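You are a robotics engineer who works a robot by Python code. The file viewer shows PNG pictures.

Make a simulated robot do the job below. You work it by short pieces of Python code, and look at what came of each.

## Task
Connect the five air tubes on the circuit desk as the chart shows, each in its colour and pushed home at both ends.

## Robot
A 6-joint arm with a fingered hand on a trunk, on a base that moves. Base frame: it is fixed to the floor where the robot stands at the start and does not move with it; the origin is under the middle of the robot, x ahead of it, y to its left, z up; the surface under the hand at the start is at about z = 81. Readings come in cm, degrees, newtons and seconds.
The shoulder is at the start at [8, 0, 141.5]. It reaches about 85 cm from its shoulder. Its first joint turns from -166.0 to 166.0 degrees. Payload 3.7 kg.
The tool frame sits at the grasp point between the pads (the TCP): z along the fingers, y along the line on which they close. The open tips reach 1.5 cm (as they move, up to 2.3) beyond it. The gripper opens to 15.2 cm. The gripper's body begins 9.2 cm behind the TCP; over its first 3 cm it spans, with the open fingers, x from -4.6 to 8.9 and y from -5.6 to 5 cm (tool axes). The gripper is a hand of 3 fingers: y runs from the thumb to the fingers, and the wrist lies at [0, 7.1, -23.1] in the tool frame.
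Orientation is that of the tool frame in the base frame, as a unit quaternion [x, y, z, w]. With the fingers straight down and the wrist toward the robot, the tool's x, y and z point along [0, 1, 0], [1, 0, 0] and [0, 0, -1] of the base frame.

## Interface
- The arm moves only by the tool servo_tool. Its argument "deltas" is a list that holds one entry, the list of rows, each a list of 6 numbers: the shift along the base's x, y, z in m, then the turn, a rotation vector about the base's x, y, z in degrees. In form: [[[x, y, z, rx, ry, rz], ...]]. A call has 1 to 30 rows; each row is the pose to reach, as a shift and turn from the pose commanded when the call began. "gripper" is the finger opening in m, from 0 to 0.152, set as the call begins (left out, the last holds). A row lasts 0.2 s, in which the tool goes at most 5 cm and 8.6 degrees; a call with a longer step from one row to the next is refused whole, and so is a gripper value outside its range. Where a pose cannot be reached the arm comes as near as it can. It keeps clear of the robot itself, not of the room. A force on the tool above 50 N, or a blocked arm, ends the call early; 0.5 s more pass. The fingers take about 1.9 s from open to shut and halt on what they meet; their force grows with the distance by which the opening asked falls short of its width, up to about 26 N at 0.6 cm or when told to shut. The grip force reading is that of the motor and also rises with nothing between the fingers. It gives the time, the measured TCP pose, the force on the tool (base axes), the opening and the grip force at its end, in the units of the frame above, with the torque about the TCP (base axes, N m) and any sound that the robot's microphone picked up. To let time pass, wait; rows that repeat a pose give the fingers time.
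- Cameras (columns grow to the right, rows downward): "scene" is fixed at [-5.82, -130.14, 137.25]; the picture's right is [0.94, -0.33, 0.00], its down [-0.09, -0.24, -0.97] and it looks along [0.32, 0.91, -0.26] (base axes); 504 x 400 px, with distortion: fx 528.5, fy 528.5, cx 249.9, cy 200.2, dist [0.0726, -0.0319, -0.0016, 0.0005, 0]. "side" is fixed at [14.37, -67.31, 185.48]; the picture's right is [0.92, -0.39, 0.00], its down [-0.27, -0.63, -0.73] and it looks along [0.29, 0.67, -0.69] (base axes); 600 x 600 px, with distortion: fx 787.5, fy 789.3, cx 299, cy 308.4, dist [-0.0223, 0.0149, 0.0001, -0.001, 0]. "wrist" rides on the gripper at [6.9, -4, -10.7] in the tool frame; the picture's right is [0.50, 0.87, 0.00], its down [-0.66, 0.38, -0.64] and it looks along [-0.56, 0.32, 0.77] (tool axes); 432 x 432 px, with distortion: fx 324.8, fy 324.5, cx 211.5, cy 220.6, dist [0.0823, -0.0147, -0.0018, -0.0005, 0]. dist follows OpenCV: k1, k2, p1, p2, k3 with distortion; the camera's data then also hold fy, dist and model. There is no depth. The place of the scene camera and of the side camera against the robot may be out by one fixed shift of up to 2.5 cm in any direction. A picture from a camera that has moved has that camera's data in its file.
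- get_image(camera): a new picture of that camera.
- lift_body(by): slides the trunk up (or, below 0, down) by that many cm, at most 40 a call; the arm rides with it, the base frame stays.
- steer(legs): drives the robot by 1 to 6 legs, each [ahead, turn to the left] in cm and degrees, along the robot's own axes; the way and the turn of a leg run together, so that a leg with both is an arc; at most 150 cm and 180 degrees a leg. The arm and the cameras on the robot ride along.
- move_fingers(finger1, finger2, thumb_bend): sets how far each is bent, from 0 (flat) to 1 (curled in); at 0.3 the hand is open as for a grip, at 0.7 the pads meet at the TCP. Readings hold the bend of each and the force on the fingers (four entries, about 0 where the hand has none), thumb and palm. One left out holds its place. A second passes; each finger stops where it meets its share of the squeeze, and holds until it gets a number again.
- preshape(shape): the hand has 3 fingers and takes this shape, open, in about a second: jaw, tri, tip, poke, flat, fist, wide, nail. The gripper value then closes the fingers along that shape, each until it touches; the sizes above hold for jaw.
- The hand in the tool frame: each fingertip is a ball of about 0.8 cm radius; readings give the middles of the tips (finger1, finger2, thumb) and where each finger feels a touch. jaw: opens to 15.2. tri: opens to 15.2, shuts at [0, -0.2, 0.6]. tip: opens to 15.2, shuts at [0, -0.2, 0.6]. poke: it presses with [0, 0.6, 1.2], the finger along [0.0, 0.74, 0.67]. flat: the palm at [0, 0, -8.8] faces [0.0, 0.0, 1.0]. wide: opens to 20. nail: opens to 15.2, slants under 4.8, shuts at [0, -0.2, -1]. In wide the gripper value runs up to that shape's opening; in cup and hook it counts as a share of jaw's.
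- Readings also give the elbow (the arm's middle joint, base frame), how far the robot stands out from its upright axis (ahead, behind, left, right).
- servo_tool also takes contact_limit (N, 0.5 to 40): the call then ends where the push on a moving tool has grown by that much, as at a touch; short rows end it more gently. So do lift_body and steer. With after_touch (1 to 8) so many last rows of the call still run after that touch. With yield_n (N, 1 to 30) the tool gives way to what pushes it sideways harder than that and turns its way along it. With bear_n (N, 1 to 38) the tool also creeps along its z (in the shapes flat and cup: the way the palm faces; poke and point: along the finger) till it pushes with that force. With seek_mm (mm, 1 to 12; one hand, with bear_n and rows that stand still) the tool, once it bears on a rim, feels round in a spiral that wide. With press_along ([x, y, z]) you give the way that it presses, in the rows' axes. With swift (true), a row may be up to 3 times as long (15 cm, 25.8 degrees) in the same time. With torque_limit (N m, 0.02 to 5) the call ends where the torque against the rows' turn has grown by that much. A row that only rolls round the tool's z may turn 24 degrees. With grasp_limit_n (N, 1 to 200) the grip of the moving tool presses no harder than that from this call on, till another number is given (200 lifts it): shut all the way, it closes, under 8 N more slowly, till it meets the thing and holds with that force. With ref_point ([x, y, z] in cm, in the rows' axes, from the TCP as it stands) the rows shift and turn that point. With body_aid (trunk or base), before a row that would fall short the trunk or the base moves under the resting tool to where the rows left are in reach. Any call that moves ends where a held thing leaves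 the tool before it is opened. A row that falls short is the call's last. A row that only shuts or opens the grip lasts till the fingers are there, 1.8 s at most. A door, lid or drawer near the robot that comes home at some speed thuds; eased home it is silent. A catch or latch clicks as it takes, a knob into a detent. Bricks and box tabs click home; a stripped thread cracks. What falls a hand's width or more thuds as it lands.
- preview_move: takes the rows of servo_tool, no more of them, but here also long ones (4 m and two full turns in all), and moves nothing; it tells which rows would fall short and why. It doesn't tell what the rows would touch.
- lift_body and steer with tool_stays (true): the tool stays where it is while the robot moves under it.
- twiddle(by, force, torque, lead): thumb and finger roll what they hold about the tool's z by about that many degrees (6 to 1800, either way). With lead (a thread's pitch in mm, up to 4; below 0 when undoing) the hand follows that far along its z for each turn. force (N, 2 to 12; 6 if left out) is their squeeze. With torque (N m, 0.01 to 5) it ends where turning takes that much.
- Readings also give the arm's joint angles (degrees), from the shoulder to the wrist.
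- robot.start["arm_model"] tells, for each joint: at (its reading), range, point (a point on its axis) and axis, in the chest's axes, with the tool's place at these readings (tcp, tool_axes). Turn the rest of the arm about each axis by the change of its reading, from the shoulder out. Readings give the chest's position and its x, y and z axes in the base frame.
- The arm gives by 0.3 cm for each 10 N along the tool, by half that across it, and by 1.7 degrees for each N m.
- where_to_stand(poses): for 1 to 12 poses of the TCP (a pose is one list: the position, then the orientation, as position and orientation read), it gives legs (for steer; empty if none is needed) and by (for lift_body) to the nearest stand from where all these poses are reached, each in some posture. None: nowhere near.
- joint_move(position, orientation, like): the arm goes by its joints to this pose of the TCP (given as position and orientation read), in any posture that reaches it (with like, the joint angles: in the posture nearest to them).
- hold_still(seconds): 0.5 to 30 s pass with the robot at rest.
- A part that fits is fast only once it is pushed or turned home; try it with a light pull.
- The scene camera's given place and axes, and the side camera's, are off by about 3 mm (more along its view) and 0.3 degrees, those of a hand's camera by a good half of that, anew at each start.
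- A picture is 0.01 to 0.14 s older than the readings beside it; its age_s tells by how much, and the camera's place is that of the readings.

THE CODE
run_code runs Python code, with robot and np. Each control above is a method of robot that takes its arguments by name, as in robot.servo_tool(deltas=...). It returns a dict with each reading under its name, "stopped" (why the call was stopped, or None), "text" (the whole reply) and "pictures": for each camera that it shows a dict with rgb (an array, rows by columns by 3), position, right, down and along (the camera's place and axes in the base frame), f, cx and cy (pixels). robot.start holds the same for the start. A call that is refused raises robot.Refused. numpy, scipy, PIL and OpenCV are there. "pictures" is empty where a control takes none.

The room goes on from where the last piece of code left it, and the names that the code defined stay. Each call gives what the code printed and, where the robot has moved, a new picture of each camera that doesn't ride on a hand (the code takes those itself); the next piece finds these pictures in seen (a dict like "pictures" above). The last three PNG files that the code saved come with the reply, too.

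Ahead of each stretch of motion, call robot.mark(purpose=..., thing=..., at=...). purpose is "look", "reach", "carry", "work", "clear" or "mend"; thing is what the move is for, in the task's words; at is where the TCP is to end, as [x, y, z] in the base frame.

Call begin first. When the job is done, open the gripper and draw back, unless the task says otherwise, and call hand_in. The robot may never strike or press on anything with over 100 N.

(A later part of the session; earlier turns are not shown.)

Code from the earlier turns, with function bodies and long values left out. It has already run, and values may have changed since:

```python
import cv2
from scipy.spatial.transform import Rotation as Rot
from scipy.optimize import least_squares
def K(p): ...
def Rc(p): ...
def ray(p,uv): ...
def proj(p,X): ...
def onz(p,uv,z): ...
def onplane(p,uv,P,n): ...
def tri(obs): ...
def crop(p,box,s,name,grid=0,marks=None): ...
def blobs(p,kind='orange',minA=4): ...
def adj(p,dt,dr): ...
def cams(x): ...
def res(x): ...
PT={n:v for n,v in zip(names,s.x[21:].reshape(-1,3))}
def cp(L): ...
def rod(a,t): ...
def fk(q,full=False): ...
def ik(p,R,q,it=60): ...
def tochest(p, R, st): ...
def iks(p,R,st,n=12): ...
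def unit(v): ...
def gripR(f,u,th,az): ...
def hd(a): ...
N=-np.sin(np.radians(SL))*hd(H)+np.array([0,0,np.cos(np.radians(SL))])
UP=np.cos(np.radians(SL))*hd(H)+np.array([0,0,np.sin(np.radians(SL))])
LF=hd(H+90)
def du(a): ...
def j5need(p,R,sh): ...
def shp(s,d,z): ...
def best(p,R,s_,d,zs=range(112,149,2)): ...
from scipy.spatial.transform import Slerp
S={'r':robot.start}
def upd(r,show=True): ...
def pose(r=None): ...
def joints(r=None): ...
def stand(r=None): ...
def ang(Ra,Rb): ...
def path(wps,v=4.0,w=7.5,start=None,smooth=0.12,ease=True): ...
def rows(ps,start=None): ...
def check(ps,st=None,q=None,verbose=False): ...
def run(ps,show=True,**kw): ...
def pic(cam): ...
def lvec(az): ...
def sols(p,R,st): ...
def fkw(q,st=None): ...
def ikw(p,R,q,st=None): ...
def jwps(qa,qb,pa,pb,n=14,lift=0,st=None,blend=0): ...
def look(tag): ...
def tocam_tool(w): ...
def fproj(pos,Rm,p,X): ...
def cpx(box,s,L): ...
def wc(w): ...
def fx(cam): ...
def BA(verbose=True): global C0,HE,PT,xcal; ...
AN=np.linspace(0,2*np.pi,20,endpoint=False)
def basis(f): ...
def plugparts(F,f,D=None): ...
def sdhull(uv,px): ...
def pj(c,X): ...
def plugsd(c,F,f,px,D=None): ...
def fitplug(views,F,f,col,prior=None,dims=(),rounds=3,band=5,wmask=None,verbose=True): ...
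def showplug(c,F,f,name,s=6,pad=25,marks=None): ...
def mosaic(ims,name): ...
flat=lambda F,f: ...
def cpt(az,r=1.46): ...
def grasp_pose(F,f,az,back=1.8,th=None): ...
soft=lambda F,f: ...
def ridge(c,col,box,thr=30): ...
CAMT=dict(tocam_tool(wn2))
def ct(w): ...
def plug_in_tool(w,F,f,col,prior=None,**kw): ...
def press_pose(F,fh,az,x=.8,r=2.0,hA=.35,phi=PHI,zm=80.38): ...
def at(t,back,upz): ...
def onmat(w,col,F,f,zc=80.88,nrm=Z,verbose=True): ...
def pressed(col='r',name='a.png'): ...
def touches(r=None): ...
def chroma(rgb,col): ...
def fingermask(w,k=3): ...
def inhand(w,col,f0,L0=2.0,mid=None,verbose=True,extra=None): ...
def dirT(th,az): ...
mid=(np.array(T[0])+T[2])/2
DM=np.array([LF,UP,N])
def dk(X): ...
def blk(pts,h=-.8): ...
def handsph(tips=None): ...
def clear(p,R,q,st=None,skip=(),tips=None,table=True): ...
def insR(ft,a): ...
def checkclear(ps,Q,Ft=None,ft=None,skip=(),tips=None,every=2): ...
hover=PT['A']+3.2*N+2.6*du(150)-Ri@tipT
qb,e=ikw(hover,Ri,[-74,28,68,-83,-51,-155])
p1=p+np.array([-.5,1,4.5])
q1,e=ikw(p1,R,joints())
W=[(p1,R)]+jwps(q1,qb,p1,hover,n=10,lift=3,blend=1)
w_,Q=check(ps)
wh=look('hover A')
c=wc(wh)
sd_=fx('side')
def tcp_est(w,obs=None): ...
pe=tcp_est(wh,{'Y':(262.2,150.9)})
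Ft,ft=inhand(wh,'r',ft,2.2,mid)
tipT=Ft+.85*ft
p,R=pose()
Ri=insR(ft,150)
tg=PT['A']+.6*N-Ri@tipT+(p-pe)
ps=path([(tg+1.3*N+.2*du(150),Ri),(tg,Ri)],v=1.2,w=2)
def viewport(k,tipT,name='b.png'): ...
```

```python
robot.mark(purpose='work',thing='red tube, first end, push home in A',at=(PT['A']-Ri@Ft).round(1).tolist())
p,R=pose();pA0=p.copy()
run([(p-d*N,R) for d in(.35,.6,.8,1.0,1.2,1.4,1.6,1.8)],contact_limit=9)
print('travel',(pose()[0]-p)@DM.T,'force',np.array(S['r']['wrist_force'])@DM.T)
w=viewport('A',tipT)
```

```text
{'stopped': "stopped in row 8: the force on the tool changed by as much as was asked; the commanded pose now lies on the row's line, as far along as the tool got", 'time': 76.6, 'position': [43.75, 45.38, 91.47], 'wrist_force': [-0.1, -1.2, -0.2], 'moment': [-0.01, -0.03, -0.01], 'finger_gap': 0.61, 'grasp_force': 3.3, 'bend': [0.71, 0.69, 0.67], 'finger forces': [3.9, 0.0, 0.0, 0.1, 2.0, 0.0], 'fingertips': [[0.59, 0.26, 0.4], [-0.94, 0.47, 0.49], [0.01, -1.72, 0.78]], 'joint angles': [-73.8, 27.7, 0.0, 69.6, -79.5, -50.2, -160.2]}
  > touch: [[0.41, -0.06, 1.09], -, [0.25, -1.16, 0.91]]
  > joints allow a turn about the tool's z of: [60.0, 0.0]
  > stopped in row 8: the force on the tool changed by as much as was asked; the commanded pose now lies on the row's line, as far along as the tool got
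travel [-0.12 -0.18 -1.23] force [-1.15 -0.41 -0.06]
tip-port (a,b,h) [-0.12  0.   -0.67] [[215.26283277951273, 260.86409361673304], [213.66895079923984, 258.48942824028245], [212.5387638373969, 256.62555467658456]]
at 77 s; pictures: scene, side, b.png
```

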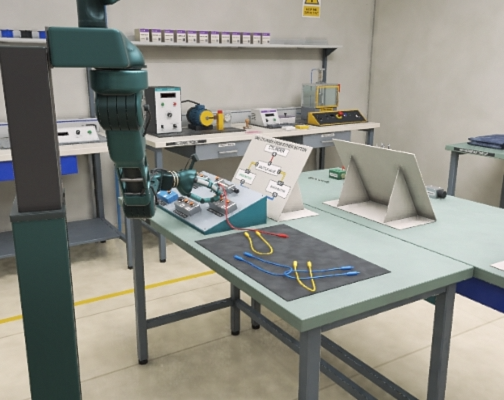

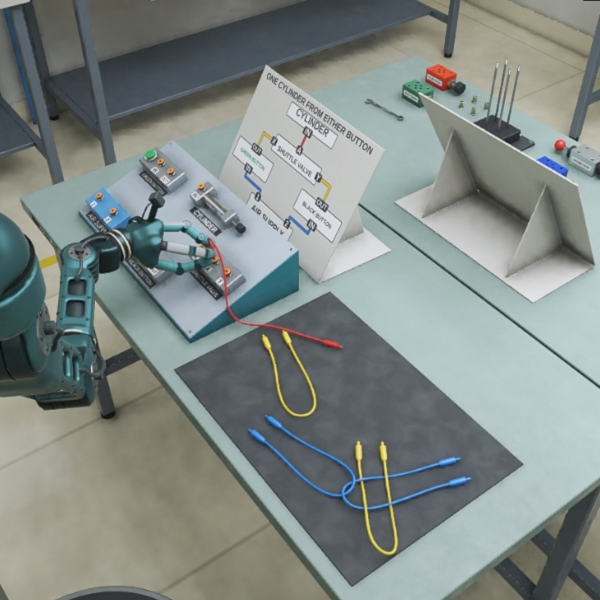

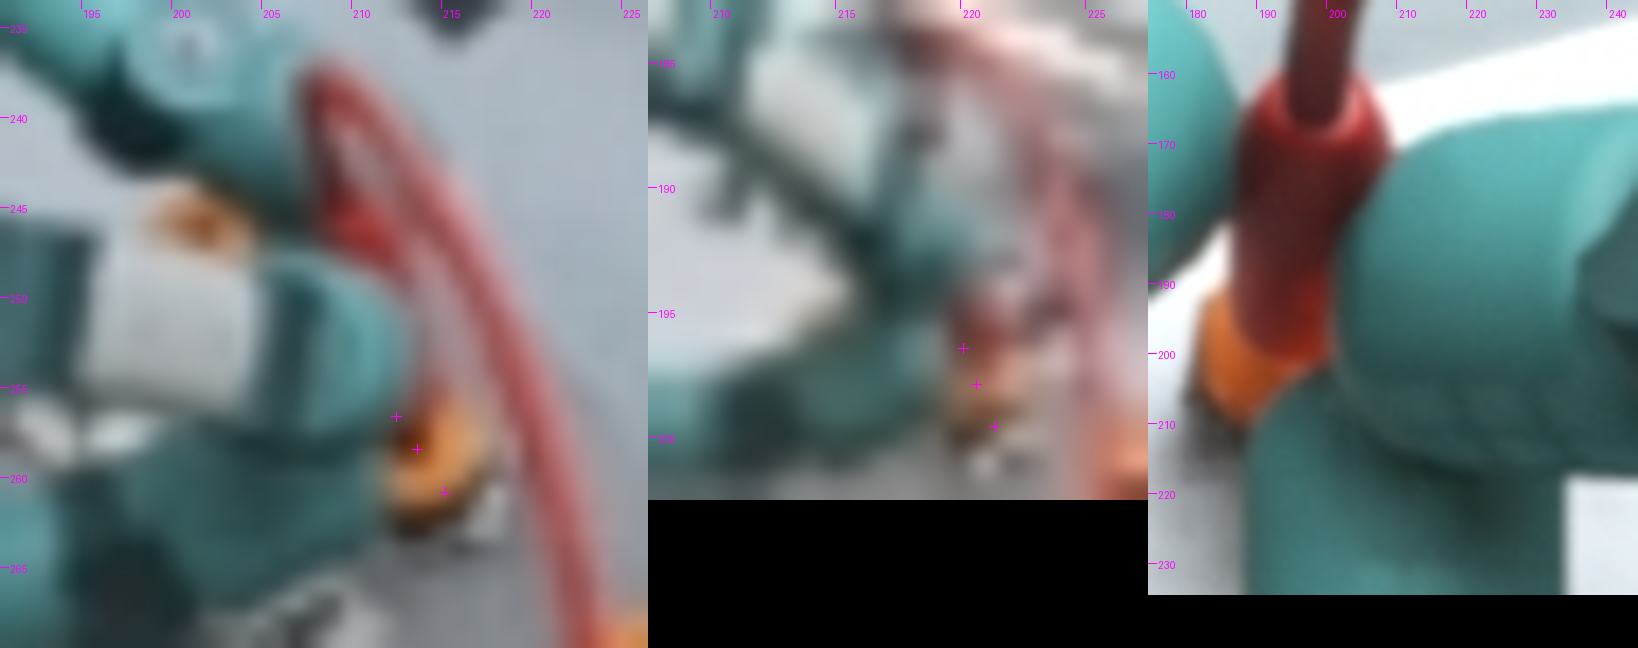

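```python
print(S['r']['text'])
p,R=pose();pe=tcp_est(w);At=R.T@(PT['A']-pe);nt=R.T@N
c=ct(w);wm_=fingermask(w,3)
hs=cv2.cvtColor(w['rgb'],cv2.COLOR_RGB2HSV);org=((hs[...,0]>=7)&(hs[...,0]<=22)&(hs[...,1]>80)).astype(np.uint8);wm_&=(cv2.dilate(org,np.ones((3,3),np.uint8))==0)
T=touches();mid2=(np.array(T[0])+T[2])/2
def pr(F,f):
    d=mid2-F;return (d-(d@f)*f)/.25
F2,f2=fitplug([c],At+.6*nt,-nt,'r',pr,wmask=[wm_],band=4)
print('front-port',(R@(F2-At))@DM.T,'tip-port',(R@(F2+.85*f2-At))@DM.T,'dir',(R@f2)@DM.T)
showplug(c,F2,f2,'a.png',9,25,marks=pj(c,np.array([At,T[0],T[2]])))
sd_=fx('side');sc_=fx('scene')
mosaic([showplug(sd_,pe+R@F2,R@f2,None,22,8),showplug(sc_,pe+R@F2,R@f2,None,30,6)],'b.png')
```

```text
time: 76.6
position: [43.75, 45.38, 91.47]
orientation: [0.793, -0.251, 0.551, -0.059]
wrist_force: [-0.1, -1.2, -0.2]
moment: [-0.01, -0.03, -0.01]
finger_gap: 0.61
grasp_force: 3.3
shape: fingers
bend: [0.71, 0.69, 0.67]
finger forces: [3.9, 0.0, 0.0, 0.1, 2.0, 0.0]
fingertips: [[0.59, 0.26, 0.4], [-0.94, 0.47, 0.49], [0.01, -1.72, 0.78]]
touch: [[0.41, -0.06, 1.09], -, [0.25, -1.16, 0.91]]
joint angles: [-73.8, 27.7, 0.0, 69.6, -79.5, -50.2, -160.2]
elbow: [13.1, 18.36, 97.84]
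joints allow a turn about the tool's z of: [60.0, 0.0]
trunk travel left (down, up): [-62.5, 21.5]
robot x, y, heading: [-0.04, 0.22, 0.1]
stands out: [46.4, 26.8, 52.6, 30.4]
chest position: [0.07, 0.04, 126.43]
chest axes: [[1.0, -0.0002, 0.0005], [0.0002, 1.0, 0.0003], [-0.0005, -0.0003, 1.0]]
stopped in row 8: the force on the tool changed by as much as was asked; the commanded pose now lies on the row's line, as far along as the tool got
F [-0.23 -0.49  0.79] f [-66.02  34.04  66.95] head 152.7 rms 0.88 {}
front-port [ 0.33 -0.17  1.76] tip-port [ 0.17 -0.22  0.93] dir [-0.18 -0.06 -0.98]
at 77 s; pictures: a.png, b.png
```

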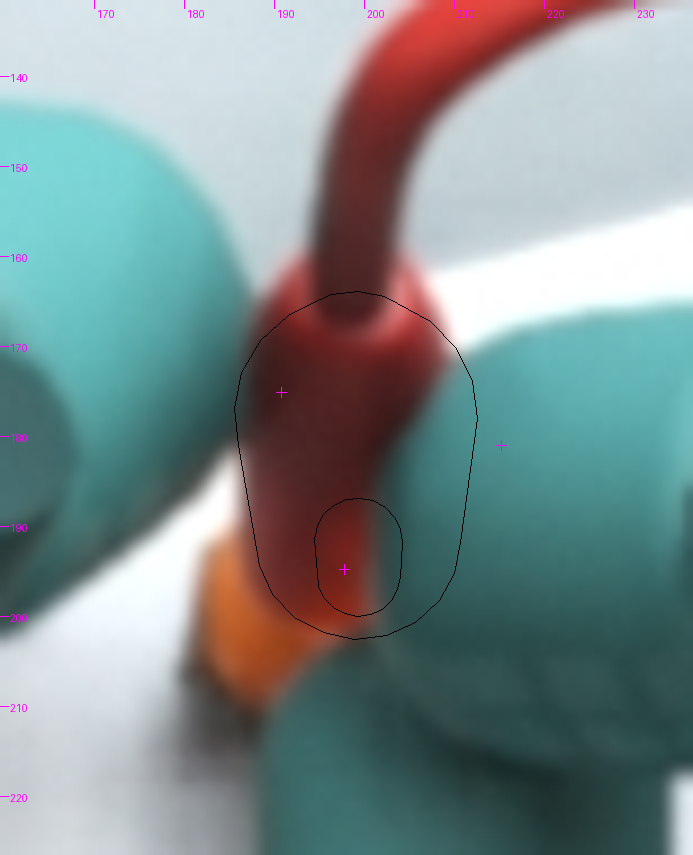

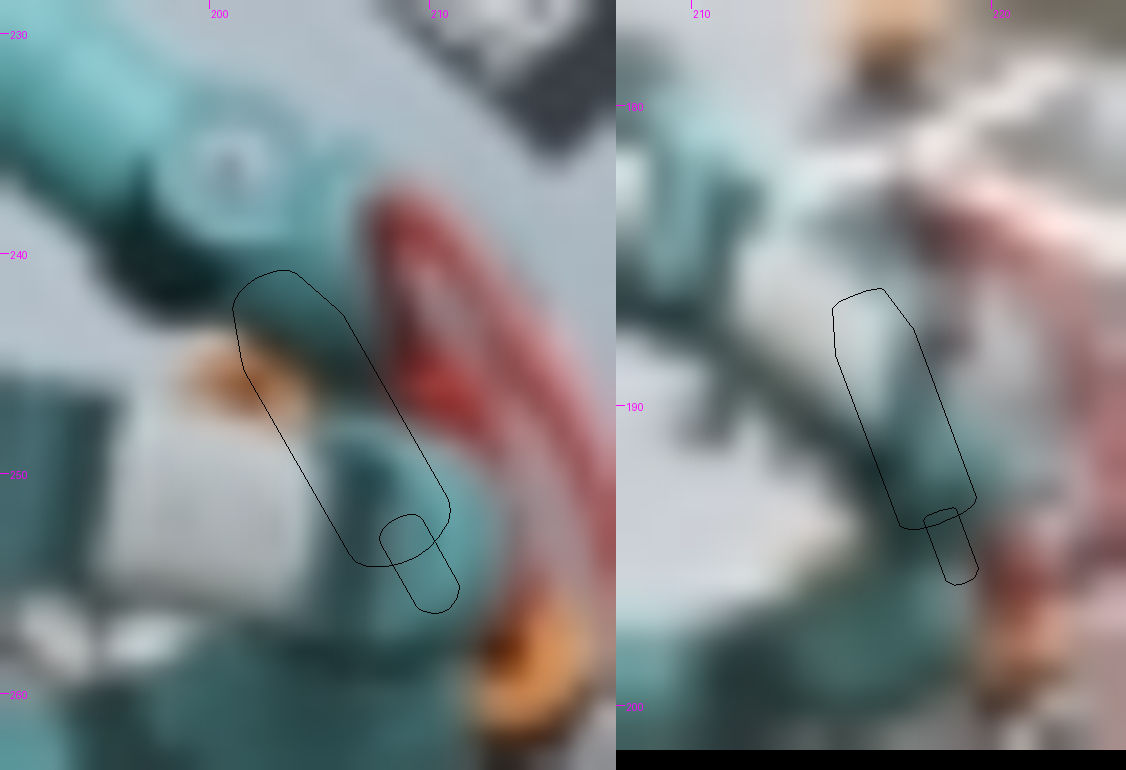

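```python
cw=dict(c);cw['position']=pe+R@c['position']
for k in('right','down','along'): cw[k]=R@c[k]
X,e=tri([(cw,(198.3,163.5)),(sd_,(209.8,246.0))]);print((X-PT['A'])@DM.T,e)
hs_=[0,.4,.8,2.8,3.2,3.6];print(pj(cw,PT['A']+np.outer(hs_,N)),pj(sd_,PT['A']+np.outer(hs_,N)))
ring=PT['A']+.73*(np.outer(np.cos(AN),LF)+np.outer(np.sin(AN),UP))
crop(w,(165,135,235,225),11,'a.png',10,marks=np.vstack([pj(cw,ring),pj(cw,PT['A']+np.outer(hs_,N))]))
crop(sd_,(198,232,224,266),28,'b.png',5,marks=np.vstack([pj(sd_,PT['A']+np.outer(hs_,N))]))
for t in np.array(w['tips']): print('tip',(pe+R@t-PT['A'])@DM.T)
for t in (T[0],T[2]): print('touch',(pe+R@t-PT['A'])@DM.T)
```

```text
[0.32 0.69 3.01] [0.02, 0.02]
[[197.77 194.74]
 [199.29 192.9 ]
 [200.88 190.97]
 [210.28 179.6 ]
 [212.5  176.91]
 [214.86 174.04]] [[213.67 258.49]
 [212.92 257.25]
 [212.16 256.  ]
 [208.33 249.69]
 [207.56 248.41]
 [206.78 247.13]]
tip [-0.52 -0.53  2.49]
tip [ 0.07 -1.26  1.26]
tip [1.16 0.69 2.15]
touch [-0.45  0.05  1.97]
touch [0.55 0.53 2.15]
at 77 s; pictures: a.png, b.png
```

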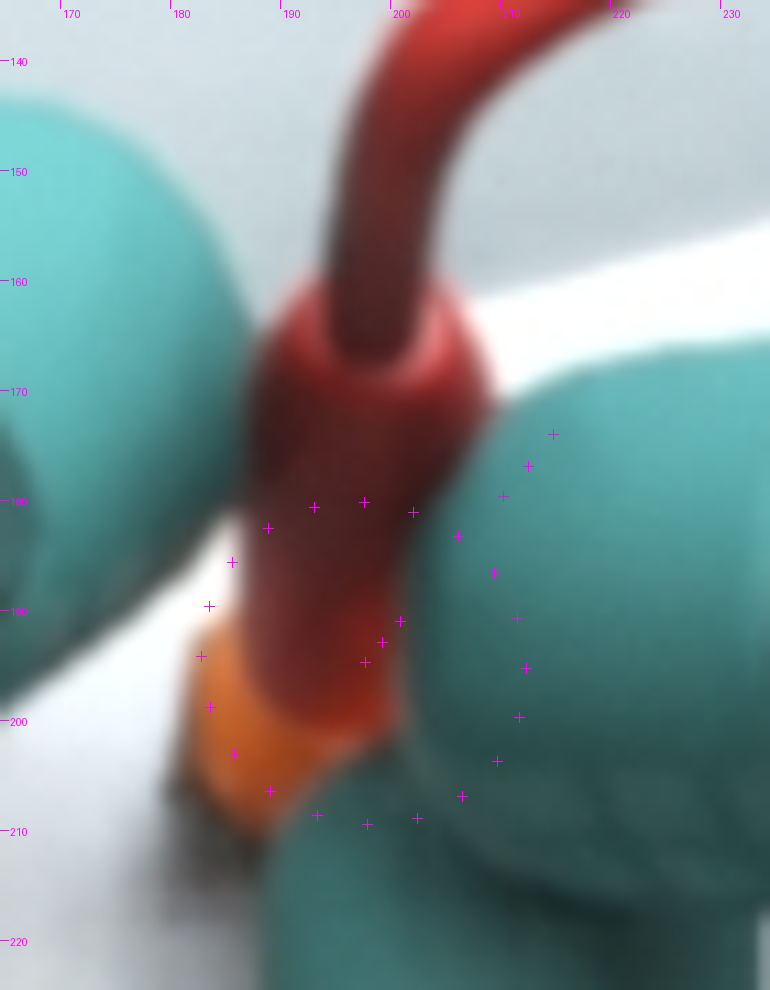

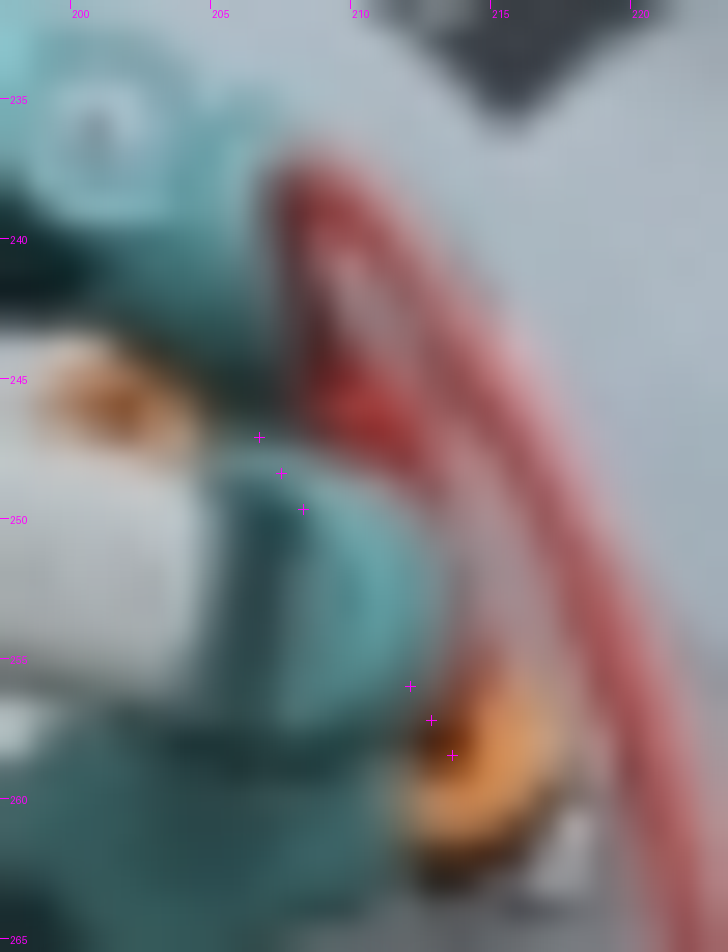

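```python
def upright(R):
    "smallest turn that brings the tool's z to -N"
    v=np.cross(R[:,2],-N);return Rot.from_rotvec(unit(v)*np.arccos(R[:,2]@-N)).as_matrix()@R
CT=np.array([0,0,.62])
def swingpath(k,pe,R,h=1.85,n=9,off=np.zeros(3),Rend=None):
    Ru=upright(R) if Rend is None else Rend;Rh=Slerp([0,1],Rot.from_matrix([R,Ru]));c0=pe+R@CT;c1=PT[k]+h*N+off;out=[]
    wts=np.ones(n);wts[0]=wts[-1]=.45
    for t in np.cumsum(wts)/wts.sum():
        Rr=Rh(t).as_matrix();out.append((c0+(c1-c0)*min(1,1.3*t)-Rr@CT,Rr))
    return out
axis=unit(X-PT['A']);ps=swingpath('A',pe,R,off=.1*LF+.2*UP)
tips25=[(2.05*lvec(a)+CT).tolist() for a in(30,150,270)]
for p_,R_ in ps:
    d=np.array([p_+R_@t-PT['A'] for t in np.array(tips25)]);print(np.linalg.norm(d-np.outer(d@axis,axis),axis=1),d@N)
ps=[(p_+(p-pe),R_) for p_,R_ in ps];w_,Q=check(ps);checkclear(ps,Q,skip=['A'],tips=tips25,every=1)
```

```text
[2.29 1.96 1.27] [3.04 0.52 2.28]
[2.22 2.01 1.33] [2.9  0.66 2.23]
[2.17 2.06 1.41] [2.76 0.81 2.17]
[2.13 2.09 1.49] [2.6  0.98 2.11]
[2.11 2.1  1.59] [2.43 1.16 2.05]
[2.09 2.1  1.7 ] [2.26 1.34 1.98]
[2.09 2.12 1.77] [2.09 1.54 1.92]
[2.09 2.18 1.78] [1.92 1.75 1.87]
[2.09 2.2  1.78] [1.85 1.85 1.85]
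rows 9 worst 7.21 maxstep 11.0 min [ -74.   27.   70.  -80.  -70. -172.] max [ -56.   35.   90.   -7.  -50. -160.] end [ -56.   35.   90.   -7.  -70. -172.]
clear [((0.4, 'box3', 7), 0), ((0.5, 'box3', 7), 1), ((0.7, 'box3', 7), 2), ((0.8, 'box3', 7), 3)]
at 77 s; pictures: none, as the robot has not moved
```

```python
Ru=Rot.from_rotvec(np.radians(-35)*N).as_matrix()@upright(R)
ps=swingpath('A',pe,R,off=.1*LF+.2*UP,Rend=Ru,n=10)
dm=[]
for p_,R_ in ps:
    d=np.array([p_+R_@t-PT['A'] for t in np.array(tips25)]);dm.append(np.linalg.norm(d-np.outer(d@axis,axis),axis=1))
print(np.array(dm).T)
ps=[(p_+(p-pe),R_) for p_,R_ in ps];w_,Q=check(ps);checkclear(ps,Q,skip=['A'],tips=tips25,every=1)
t=robot.preview_move(deltas=[rows(ps)])['text'];print(t)
if w_<.1 and 'every row' in t:
    robot.mark(purpose='work',thing='red tube, first end, push home in A',at=ps[-1][0].round(1).tolist())
    run(ps,gripper=.025,grasp_limit_n=200)
    w=look('tripod A');pe=tcp_est(w);p,R=pose();c=ct(w)
    crop(w,(150,120,280,260),7,'a.png',10,marks=pj(c,(PT['A']+np.outer([0,2.8],N)-pe)@R));crop(fx('side'),(190,225,235,275),18,'b.png',5)
```

```text
[[2.33 2.33 2.32 2.31 2.29 2.26 2.21 2.19 2.19 2.18]
 [1.94 1.97 1.99 2.02 2.04 2.06 2.06 2.09 2.12 2.13]
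 [1.23 1.22 1.25 1.32 1.41 1.52 1.65 1.72 1.75 1.76]]
rows 10 worst 0.0 maxstep 6.0 min [ -74.   28.   70.  -80.  -72. -161.] max [ -61.   36.   86.  -35.  -50. -150.] end [ -61.   36.   86.  -35.  -72. -150.]
clear [((0.4, 'box3', 7), 0), ((0.5, 'box3', 7), 1), ((0.6, 'box3', 7), 2), ((0.7, 'box3', 7), 3)]
every row is in reach
fingertips at the last pose, as now bent (base frame): [[44.9, 45.2, 91.6], [44.1, 46.4, 91.1], [46.8, 46.5, 91.8]]
{'stopped': None, 'time': 79.2, 'position': [44.98, 45.65, 91.88], 'wrist_force': [0.5, -0.5, -0.6], 'moment': [-0.03, 0.05, 0.07], 'finger_gap': 2.43, 'grasp_force': 0.1, 'bend': [0.63, 0.63, 0.63], 'finger forces': [0.0, 0.0, 0.1, 0.0, 0.0, 0.1], 'fingertips': [[1.78, 0.97, 0.59], [-1.8, 0.99, 0.71], [-0.04, -2.12, 0.64]], 'joint angles': [-60.5, 35.7, 0.0, 85.3, -34.3, -71.1, -150.4]}
  > joints allow a turn about the tool's z of: [100.0, -10.0]
at 79 s; pictures: scene, side, a.png, b.png
```

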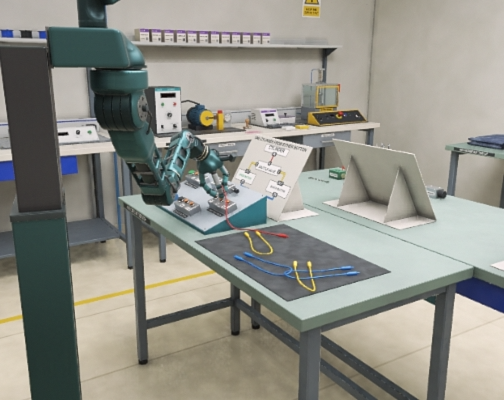

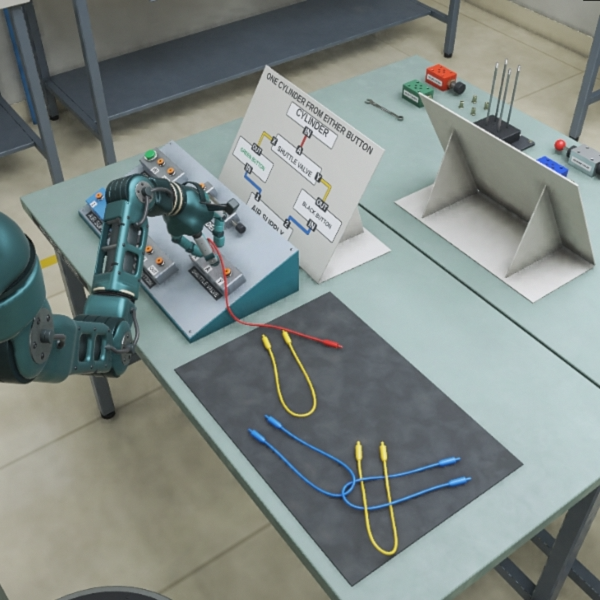

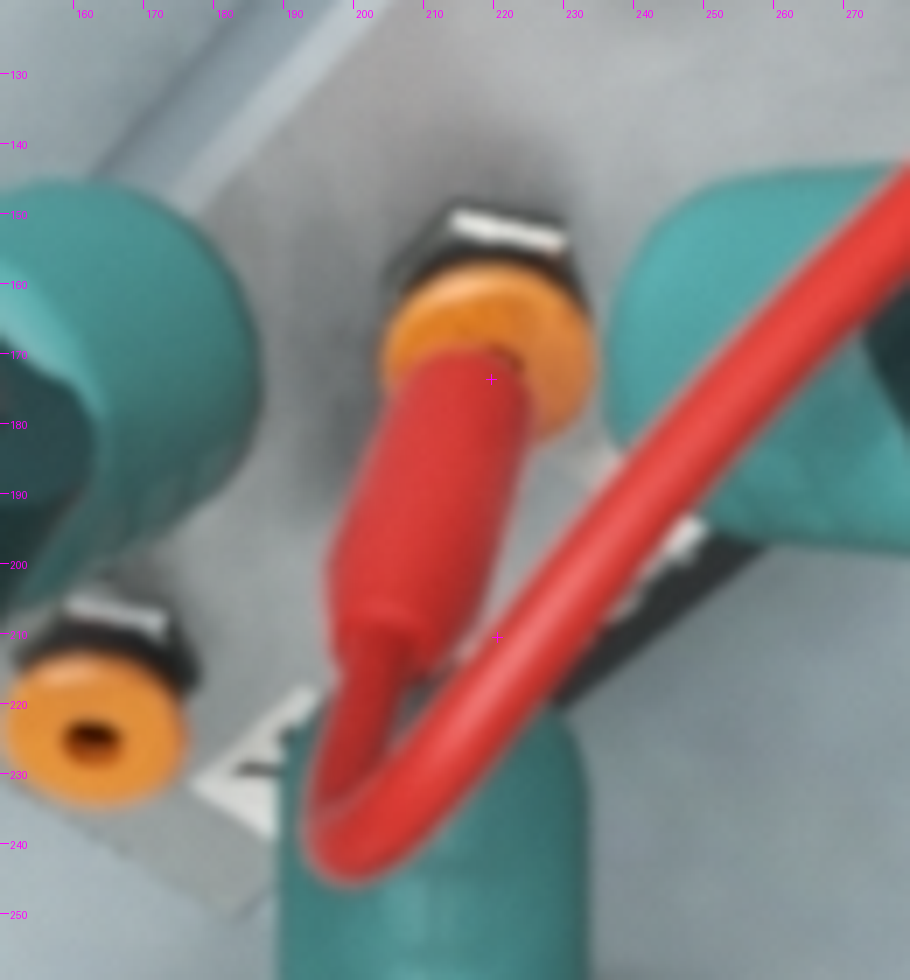

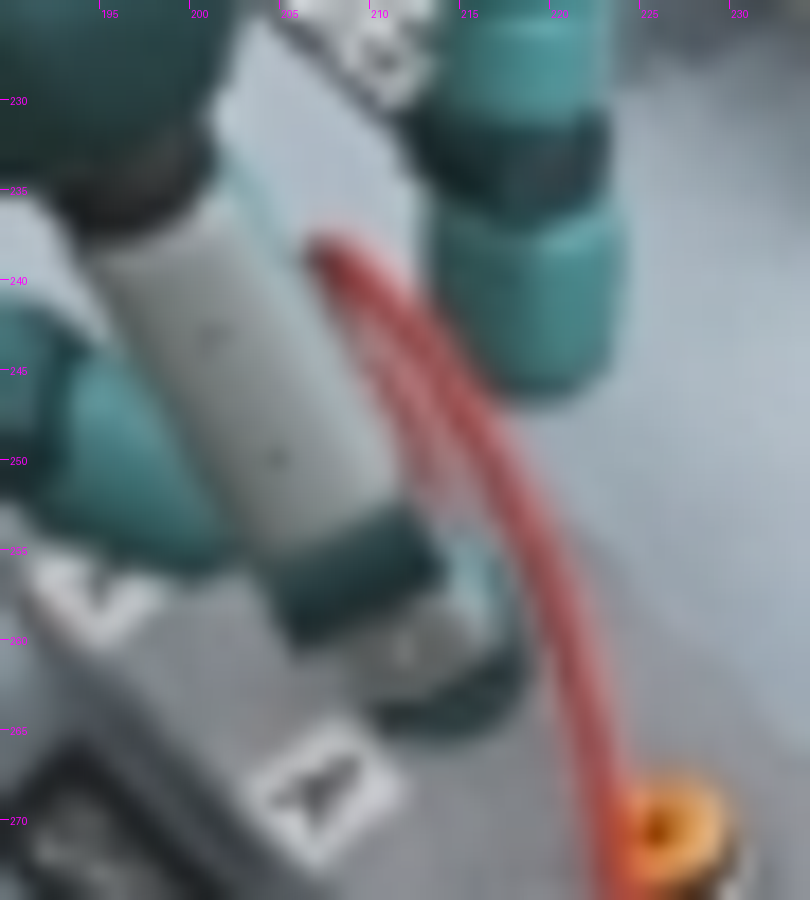

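```python
pe=tcp_est(w,{'X':(162.5,224.6),'A':(219.3,172.0)})
d=PT['A']-(pe+R@CT);print(d@DM.T);d=d-(d@N)*N
run([(p+.2*d,R),(p+.5*d,R),(p+d,R),(p+d,R)],gripper=0.0)
w=look('tripod closed');crop(w,(150,120,280,260),7,'a.png',10)
```

```text
tcp [44.98 45.65 91.88] via cam [44.82 45.82 91.96] fit [44.84 45.76 91.9 ]
[-0.22 -0.26 -1.81]
{'stopped': None, 'time': 81.0, 'position': [44.74, 45.59, 91.93], 'wrist_force': [1.1, 1.7, -0.2], 'moment': [0.05, -0.04, 0.04], 'finger_gap': 0.61, 'grasp_force': 26.2, 'bend': [0.69, 0.7, 0.68], 'finger forces': [23.4, 22.6, 0.1, 0.0, 25.9, 0.0], 'fingertips': [[0.87, 0.47, 0.58], [-0.79, 0.49, 0.52], [0.0, -1.05, 0.53]], 'joint angles': [-60.7, 35.0, 0.0, 86.1, -34.8, -71.4, -150.0]}
  > touch: [[0.49, 0.22, 0.5], [-0.26, 0.22, 0.57], [0.1, -0.55, 0.46]]
  > joints allow a turn about the tool's z of: [90.0, -10.0]
at 81 s; pictures: scene, side, a.png
```

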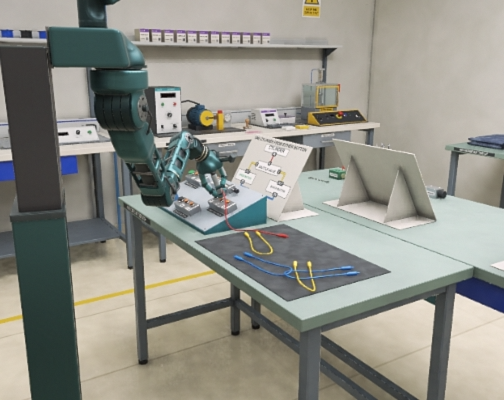

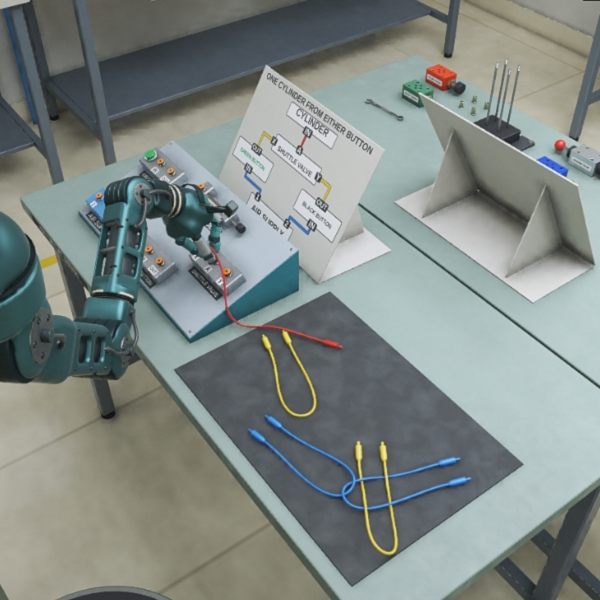

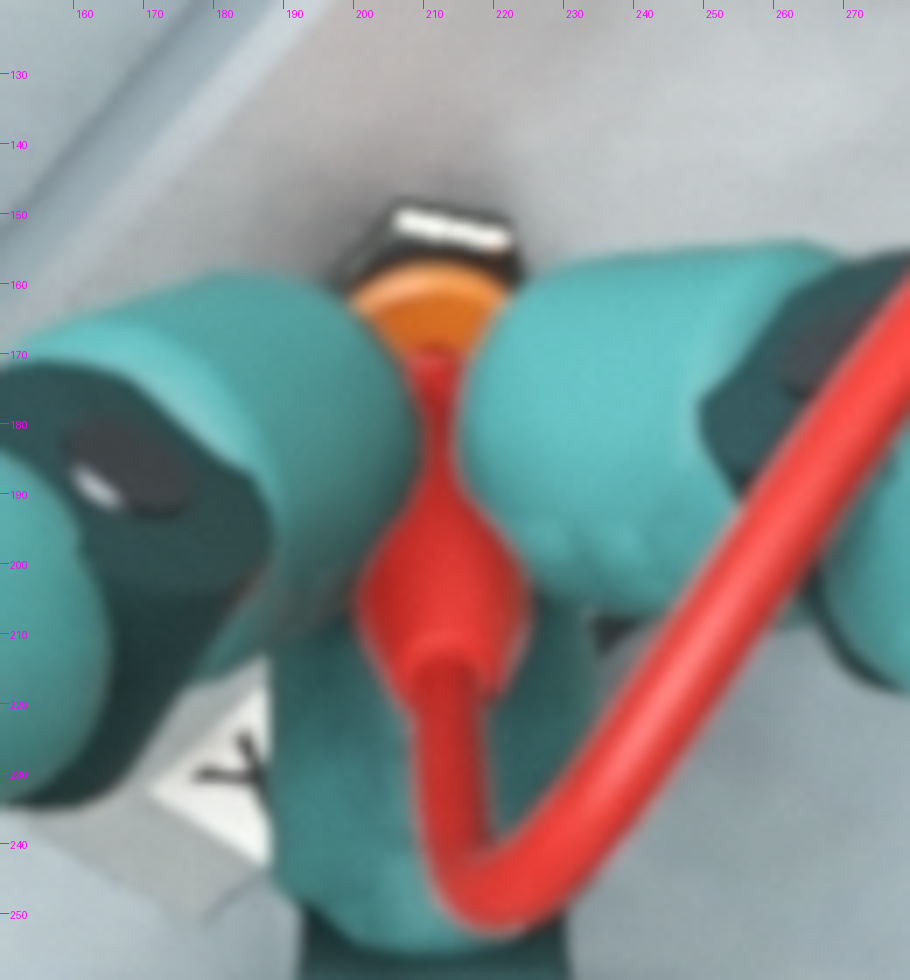

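```python
p,R=pose()
run([(p-d*N,R) for d in(.15,.3,.45,.6,.75,.9,1.05,1.2,1.35)],contact_limit=20)
print('travel',(pose()[0]-p)@DM.T,'force',np.array(S['r']['wrist_force'])@DM.T)
w=look('pushed');crop(w,(150,120,280,260),7,'a.png',10)
```

```text
{'stopped': None, 'time': 83.2, 'position': [44.83, 45.5, 91.49], 'wrist_force': [-5.1, 0.2, 13.5], 'moment': [0.03, 0.01, 0.03], 'finger_gap': 0.63, 'grasp_force': 26.5, 'bend': [0.69, 0.7, 0.68], 'finger forces': [26.9, 27.4, 0.0, 0.0, 28.2, 0.1], 'fingertips': [[0.85, 0.55, 0.56], [-0.79, 0.49, 0.52], [0.0, -0.88, 0.53]], 'joint angles': [-60.3, 35.0, 0.0, 84.9, -34.8, -69.7, -149.3]}
  > touch: [[0.53, 0.27, 0.47], [-0.35, 0.16, 0.61], [0.04, -0.46, 0.5]]
  > joints allow a turn about the tool's z of: [160.0, -20.0]
travel [-0.11 -0.09 -0.44] force [ 1.34 -0.01 14.37]
at 83 s; pictures: scene, side, a.png
```

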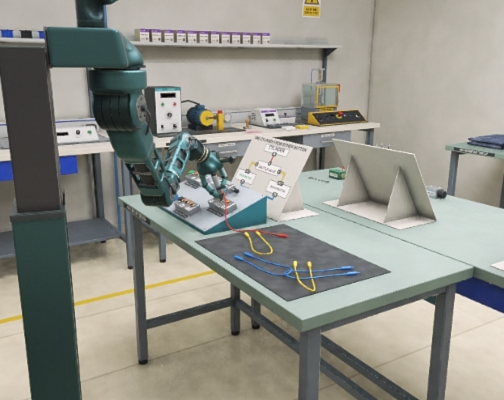

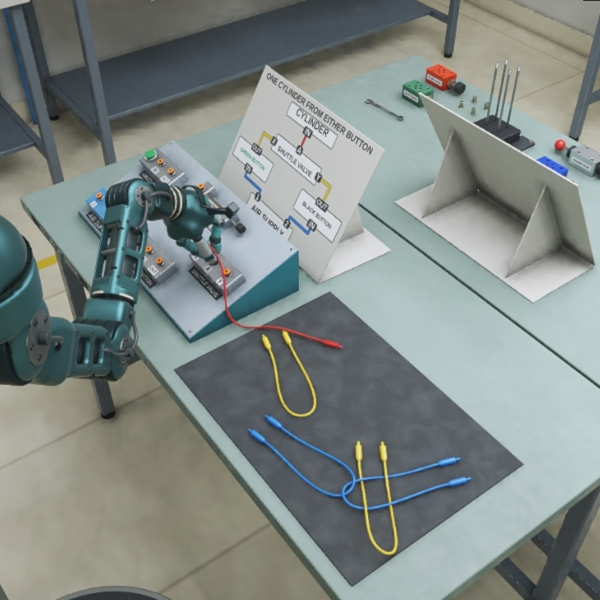

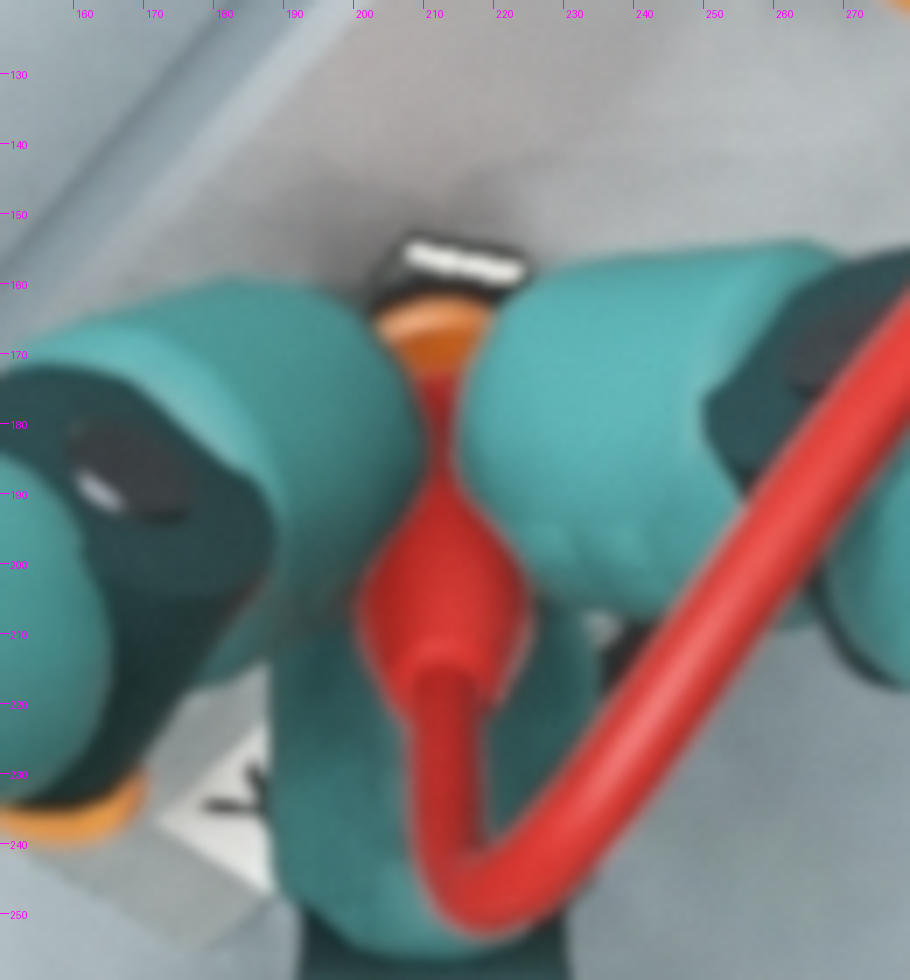

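```python
p1,R=pose()
run([(p1-d*N,R) for d in(.15,.3,.45,.6,.6)])
print('travel',(pose()[0]-p)@DM.T,'force',np.array(S['r']['wrist_force'])@DM.T)
w2_=look('pushed');mosaic([crop(w,(185,145,240,230),10,None,5),crop(w2_,(185,145,240,230),10,None,5)],'a.png')
```

```text
{'stopped': None, 'time': 84.2, 'position': [44.95, 45.6, 91.11], 'wrist_force': [-6.4, 0.7, 15.8], 'moment': [0.0, 0.03, 0.0], 'finger_gap': 0.67, 'grasp_force': 25.6, 'bend': [0.69, 0.7, 0.68], 'finger forces': [27.6, 27.7, 0.0, 0.0, 28.8, 0.0], 'fingertips': [[0.85, 0.55, 0.56], [-0.79, 0.49, 0.52], [0.0, -0.88, 0.53]], 'joint angles': [-60.3, 34.8, 0.0, 84.1, -35.0, -68.9, -148.8]}
  > touch: [[0.42, 0.33, 0.55], [-0.41, 0.21, 0.49], [0.08, -0.42, 0.53]]
  > joints allow a turn about the tool's z of: [130.0, -20.0]
  > heard: snap
travel [-0.04 -0.09 -0.84] force [ 2.12 -0.31 16.93]
at 84 s; pictures: scene, side, a.png
```

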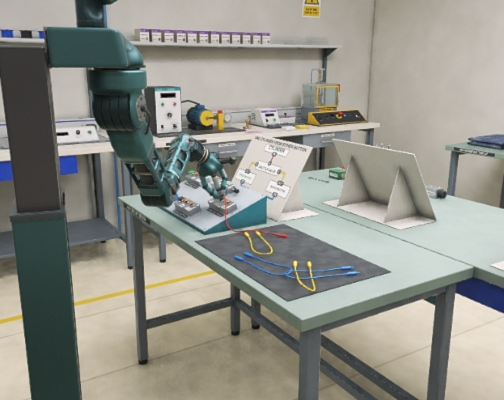

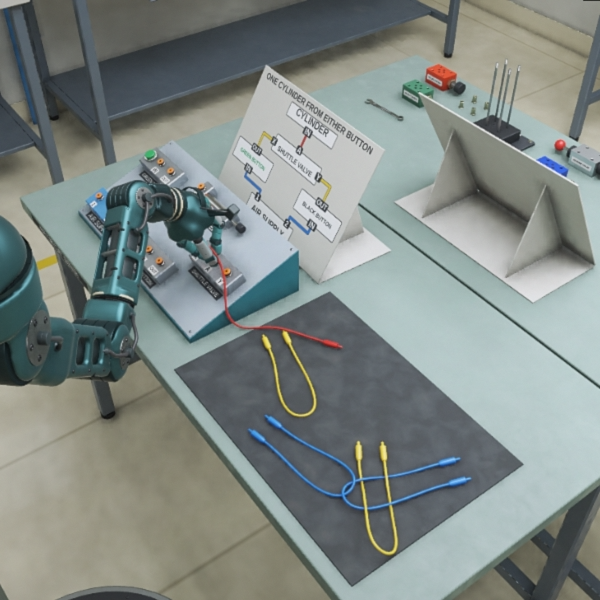

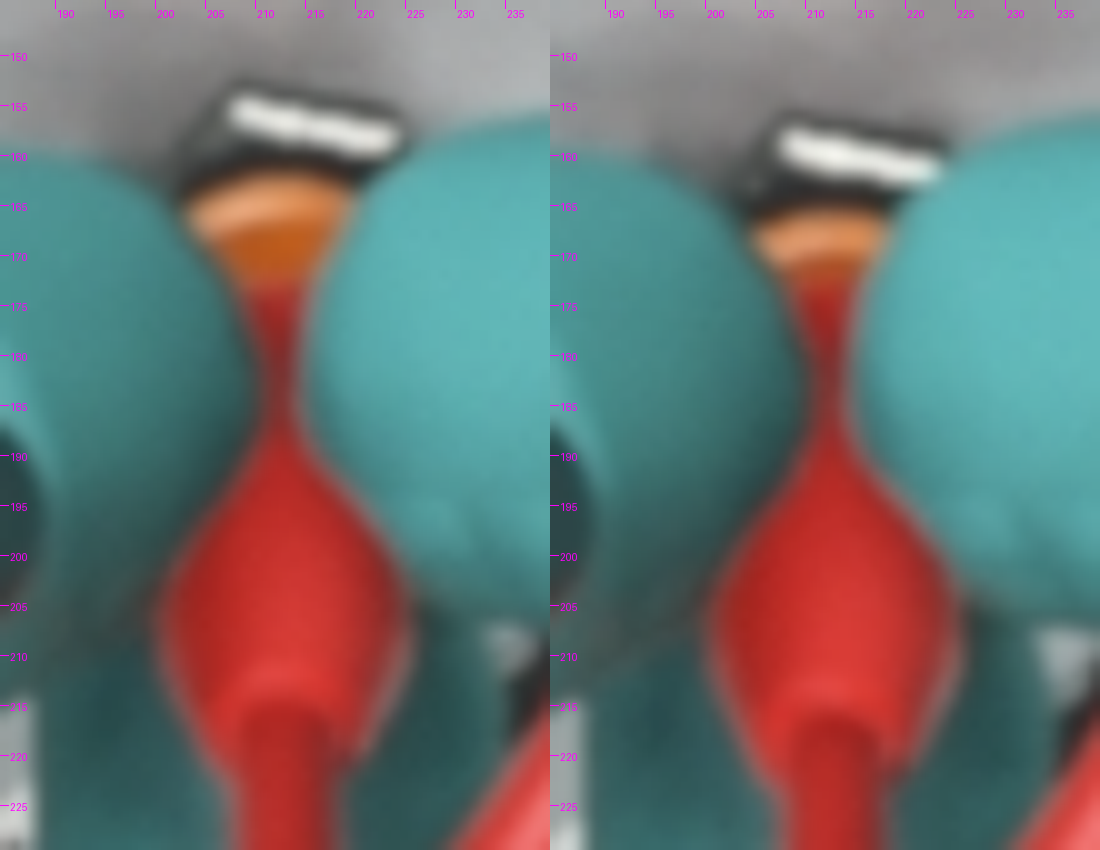

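```python
p1,R=pose()
run([(p1+d*N,R) for d in(.5,.95,1.25,1.35,1.35,1.35)])
print('travel',(pose()[0]-p1)@DM.T,'force',np.array(S['r']['mean force'])@DM.T)
w3_=look('pulled');mosaic([crop(w2_,(185,145,240,230),10,None,5),crop(w3_,(185,145,240,230),10,None,5)],'a.png')
sd_=fx('side');crop(sd_,(215,300,365,380),8,'b.png',10)
```

```text
{'stopped': None, 'time': 85.5, 'position': [44.84, 45.63, 91.21], 'wrist_force': [0.9, 4.5, 0.3], 'moment': [0.08, 0.01, 0.0], 'finger_gap': 0.67, 'grasp_force': 26.4, 'bend': [0.69, 0.7, 0.68], 'finger forces': [24.8, 25.3, 0.0, 0.0, 26.8, 0.0], 'fingertips': [[0.85, 0.55, 0.56], [-0.79, 0.49, 0.52], [-0.05, -1.01, 0.52]], 'joint angles': [-60.4, 34.8, 0.0, 85.2, -34.7, -70.3, -149.5]}
  > mean force: [0.52, 4.4, -0.43]
  > touch: [[0.5, 0.31, 0.54], [-0.31, 0.22, 0.66], [0.11, -0.46, 0.57]]
  > joints allow a turn about the tool's z of: [100.0, -20.0]
travel [ 0.05 -0.06  0.13] force [ 4.17  1.26 -0.92]
at 86 s; pictures: scene, side, a.png, b.png
```

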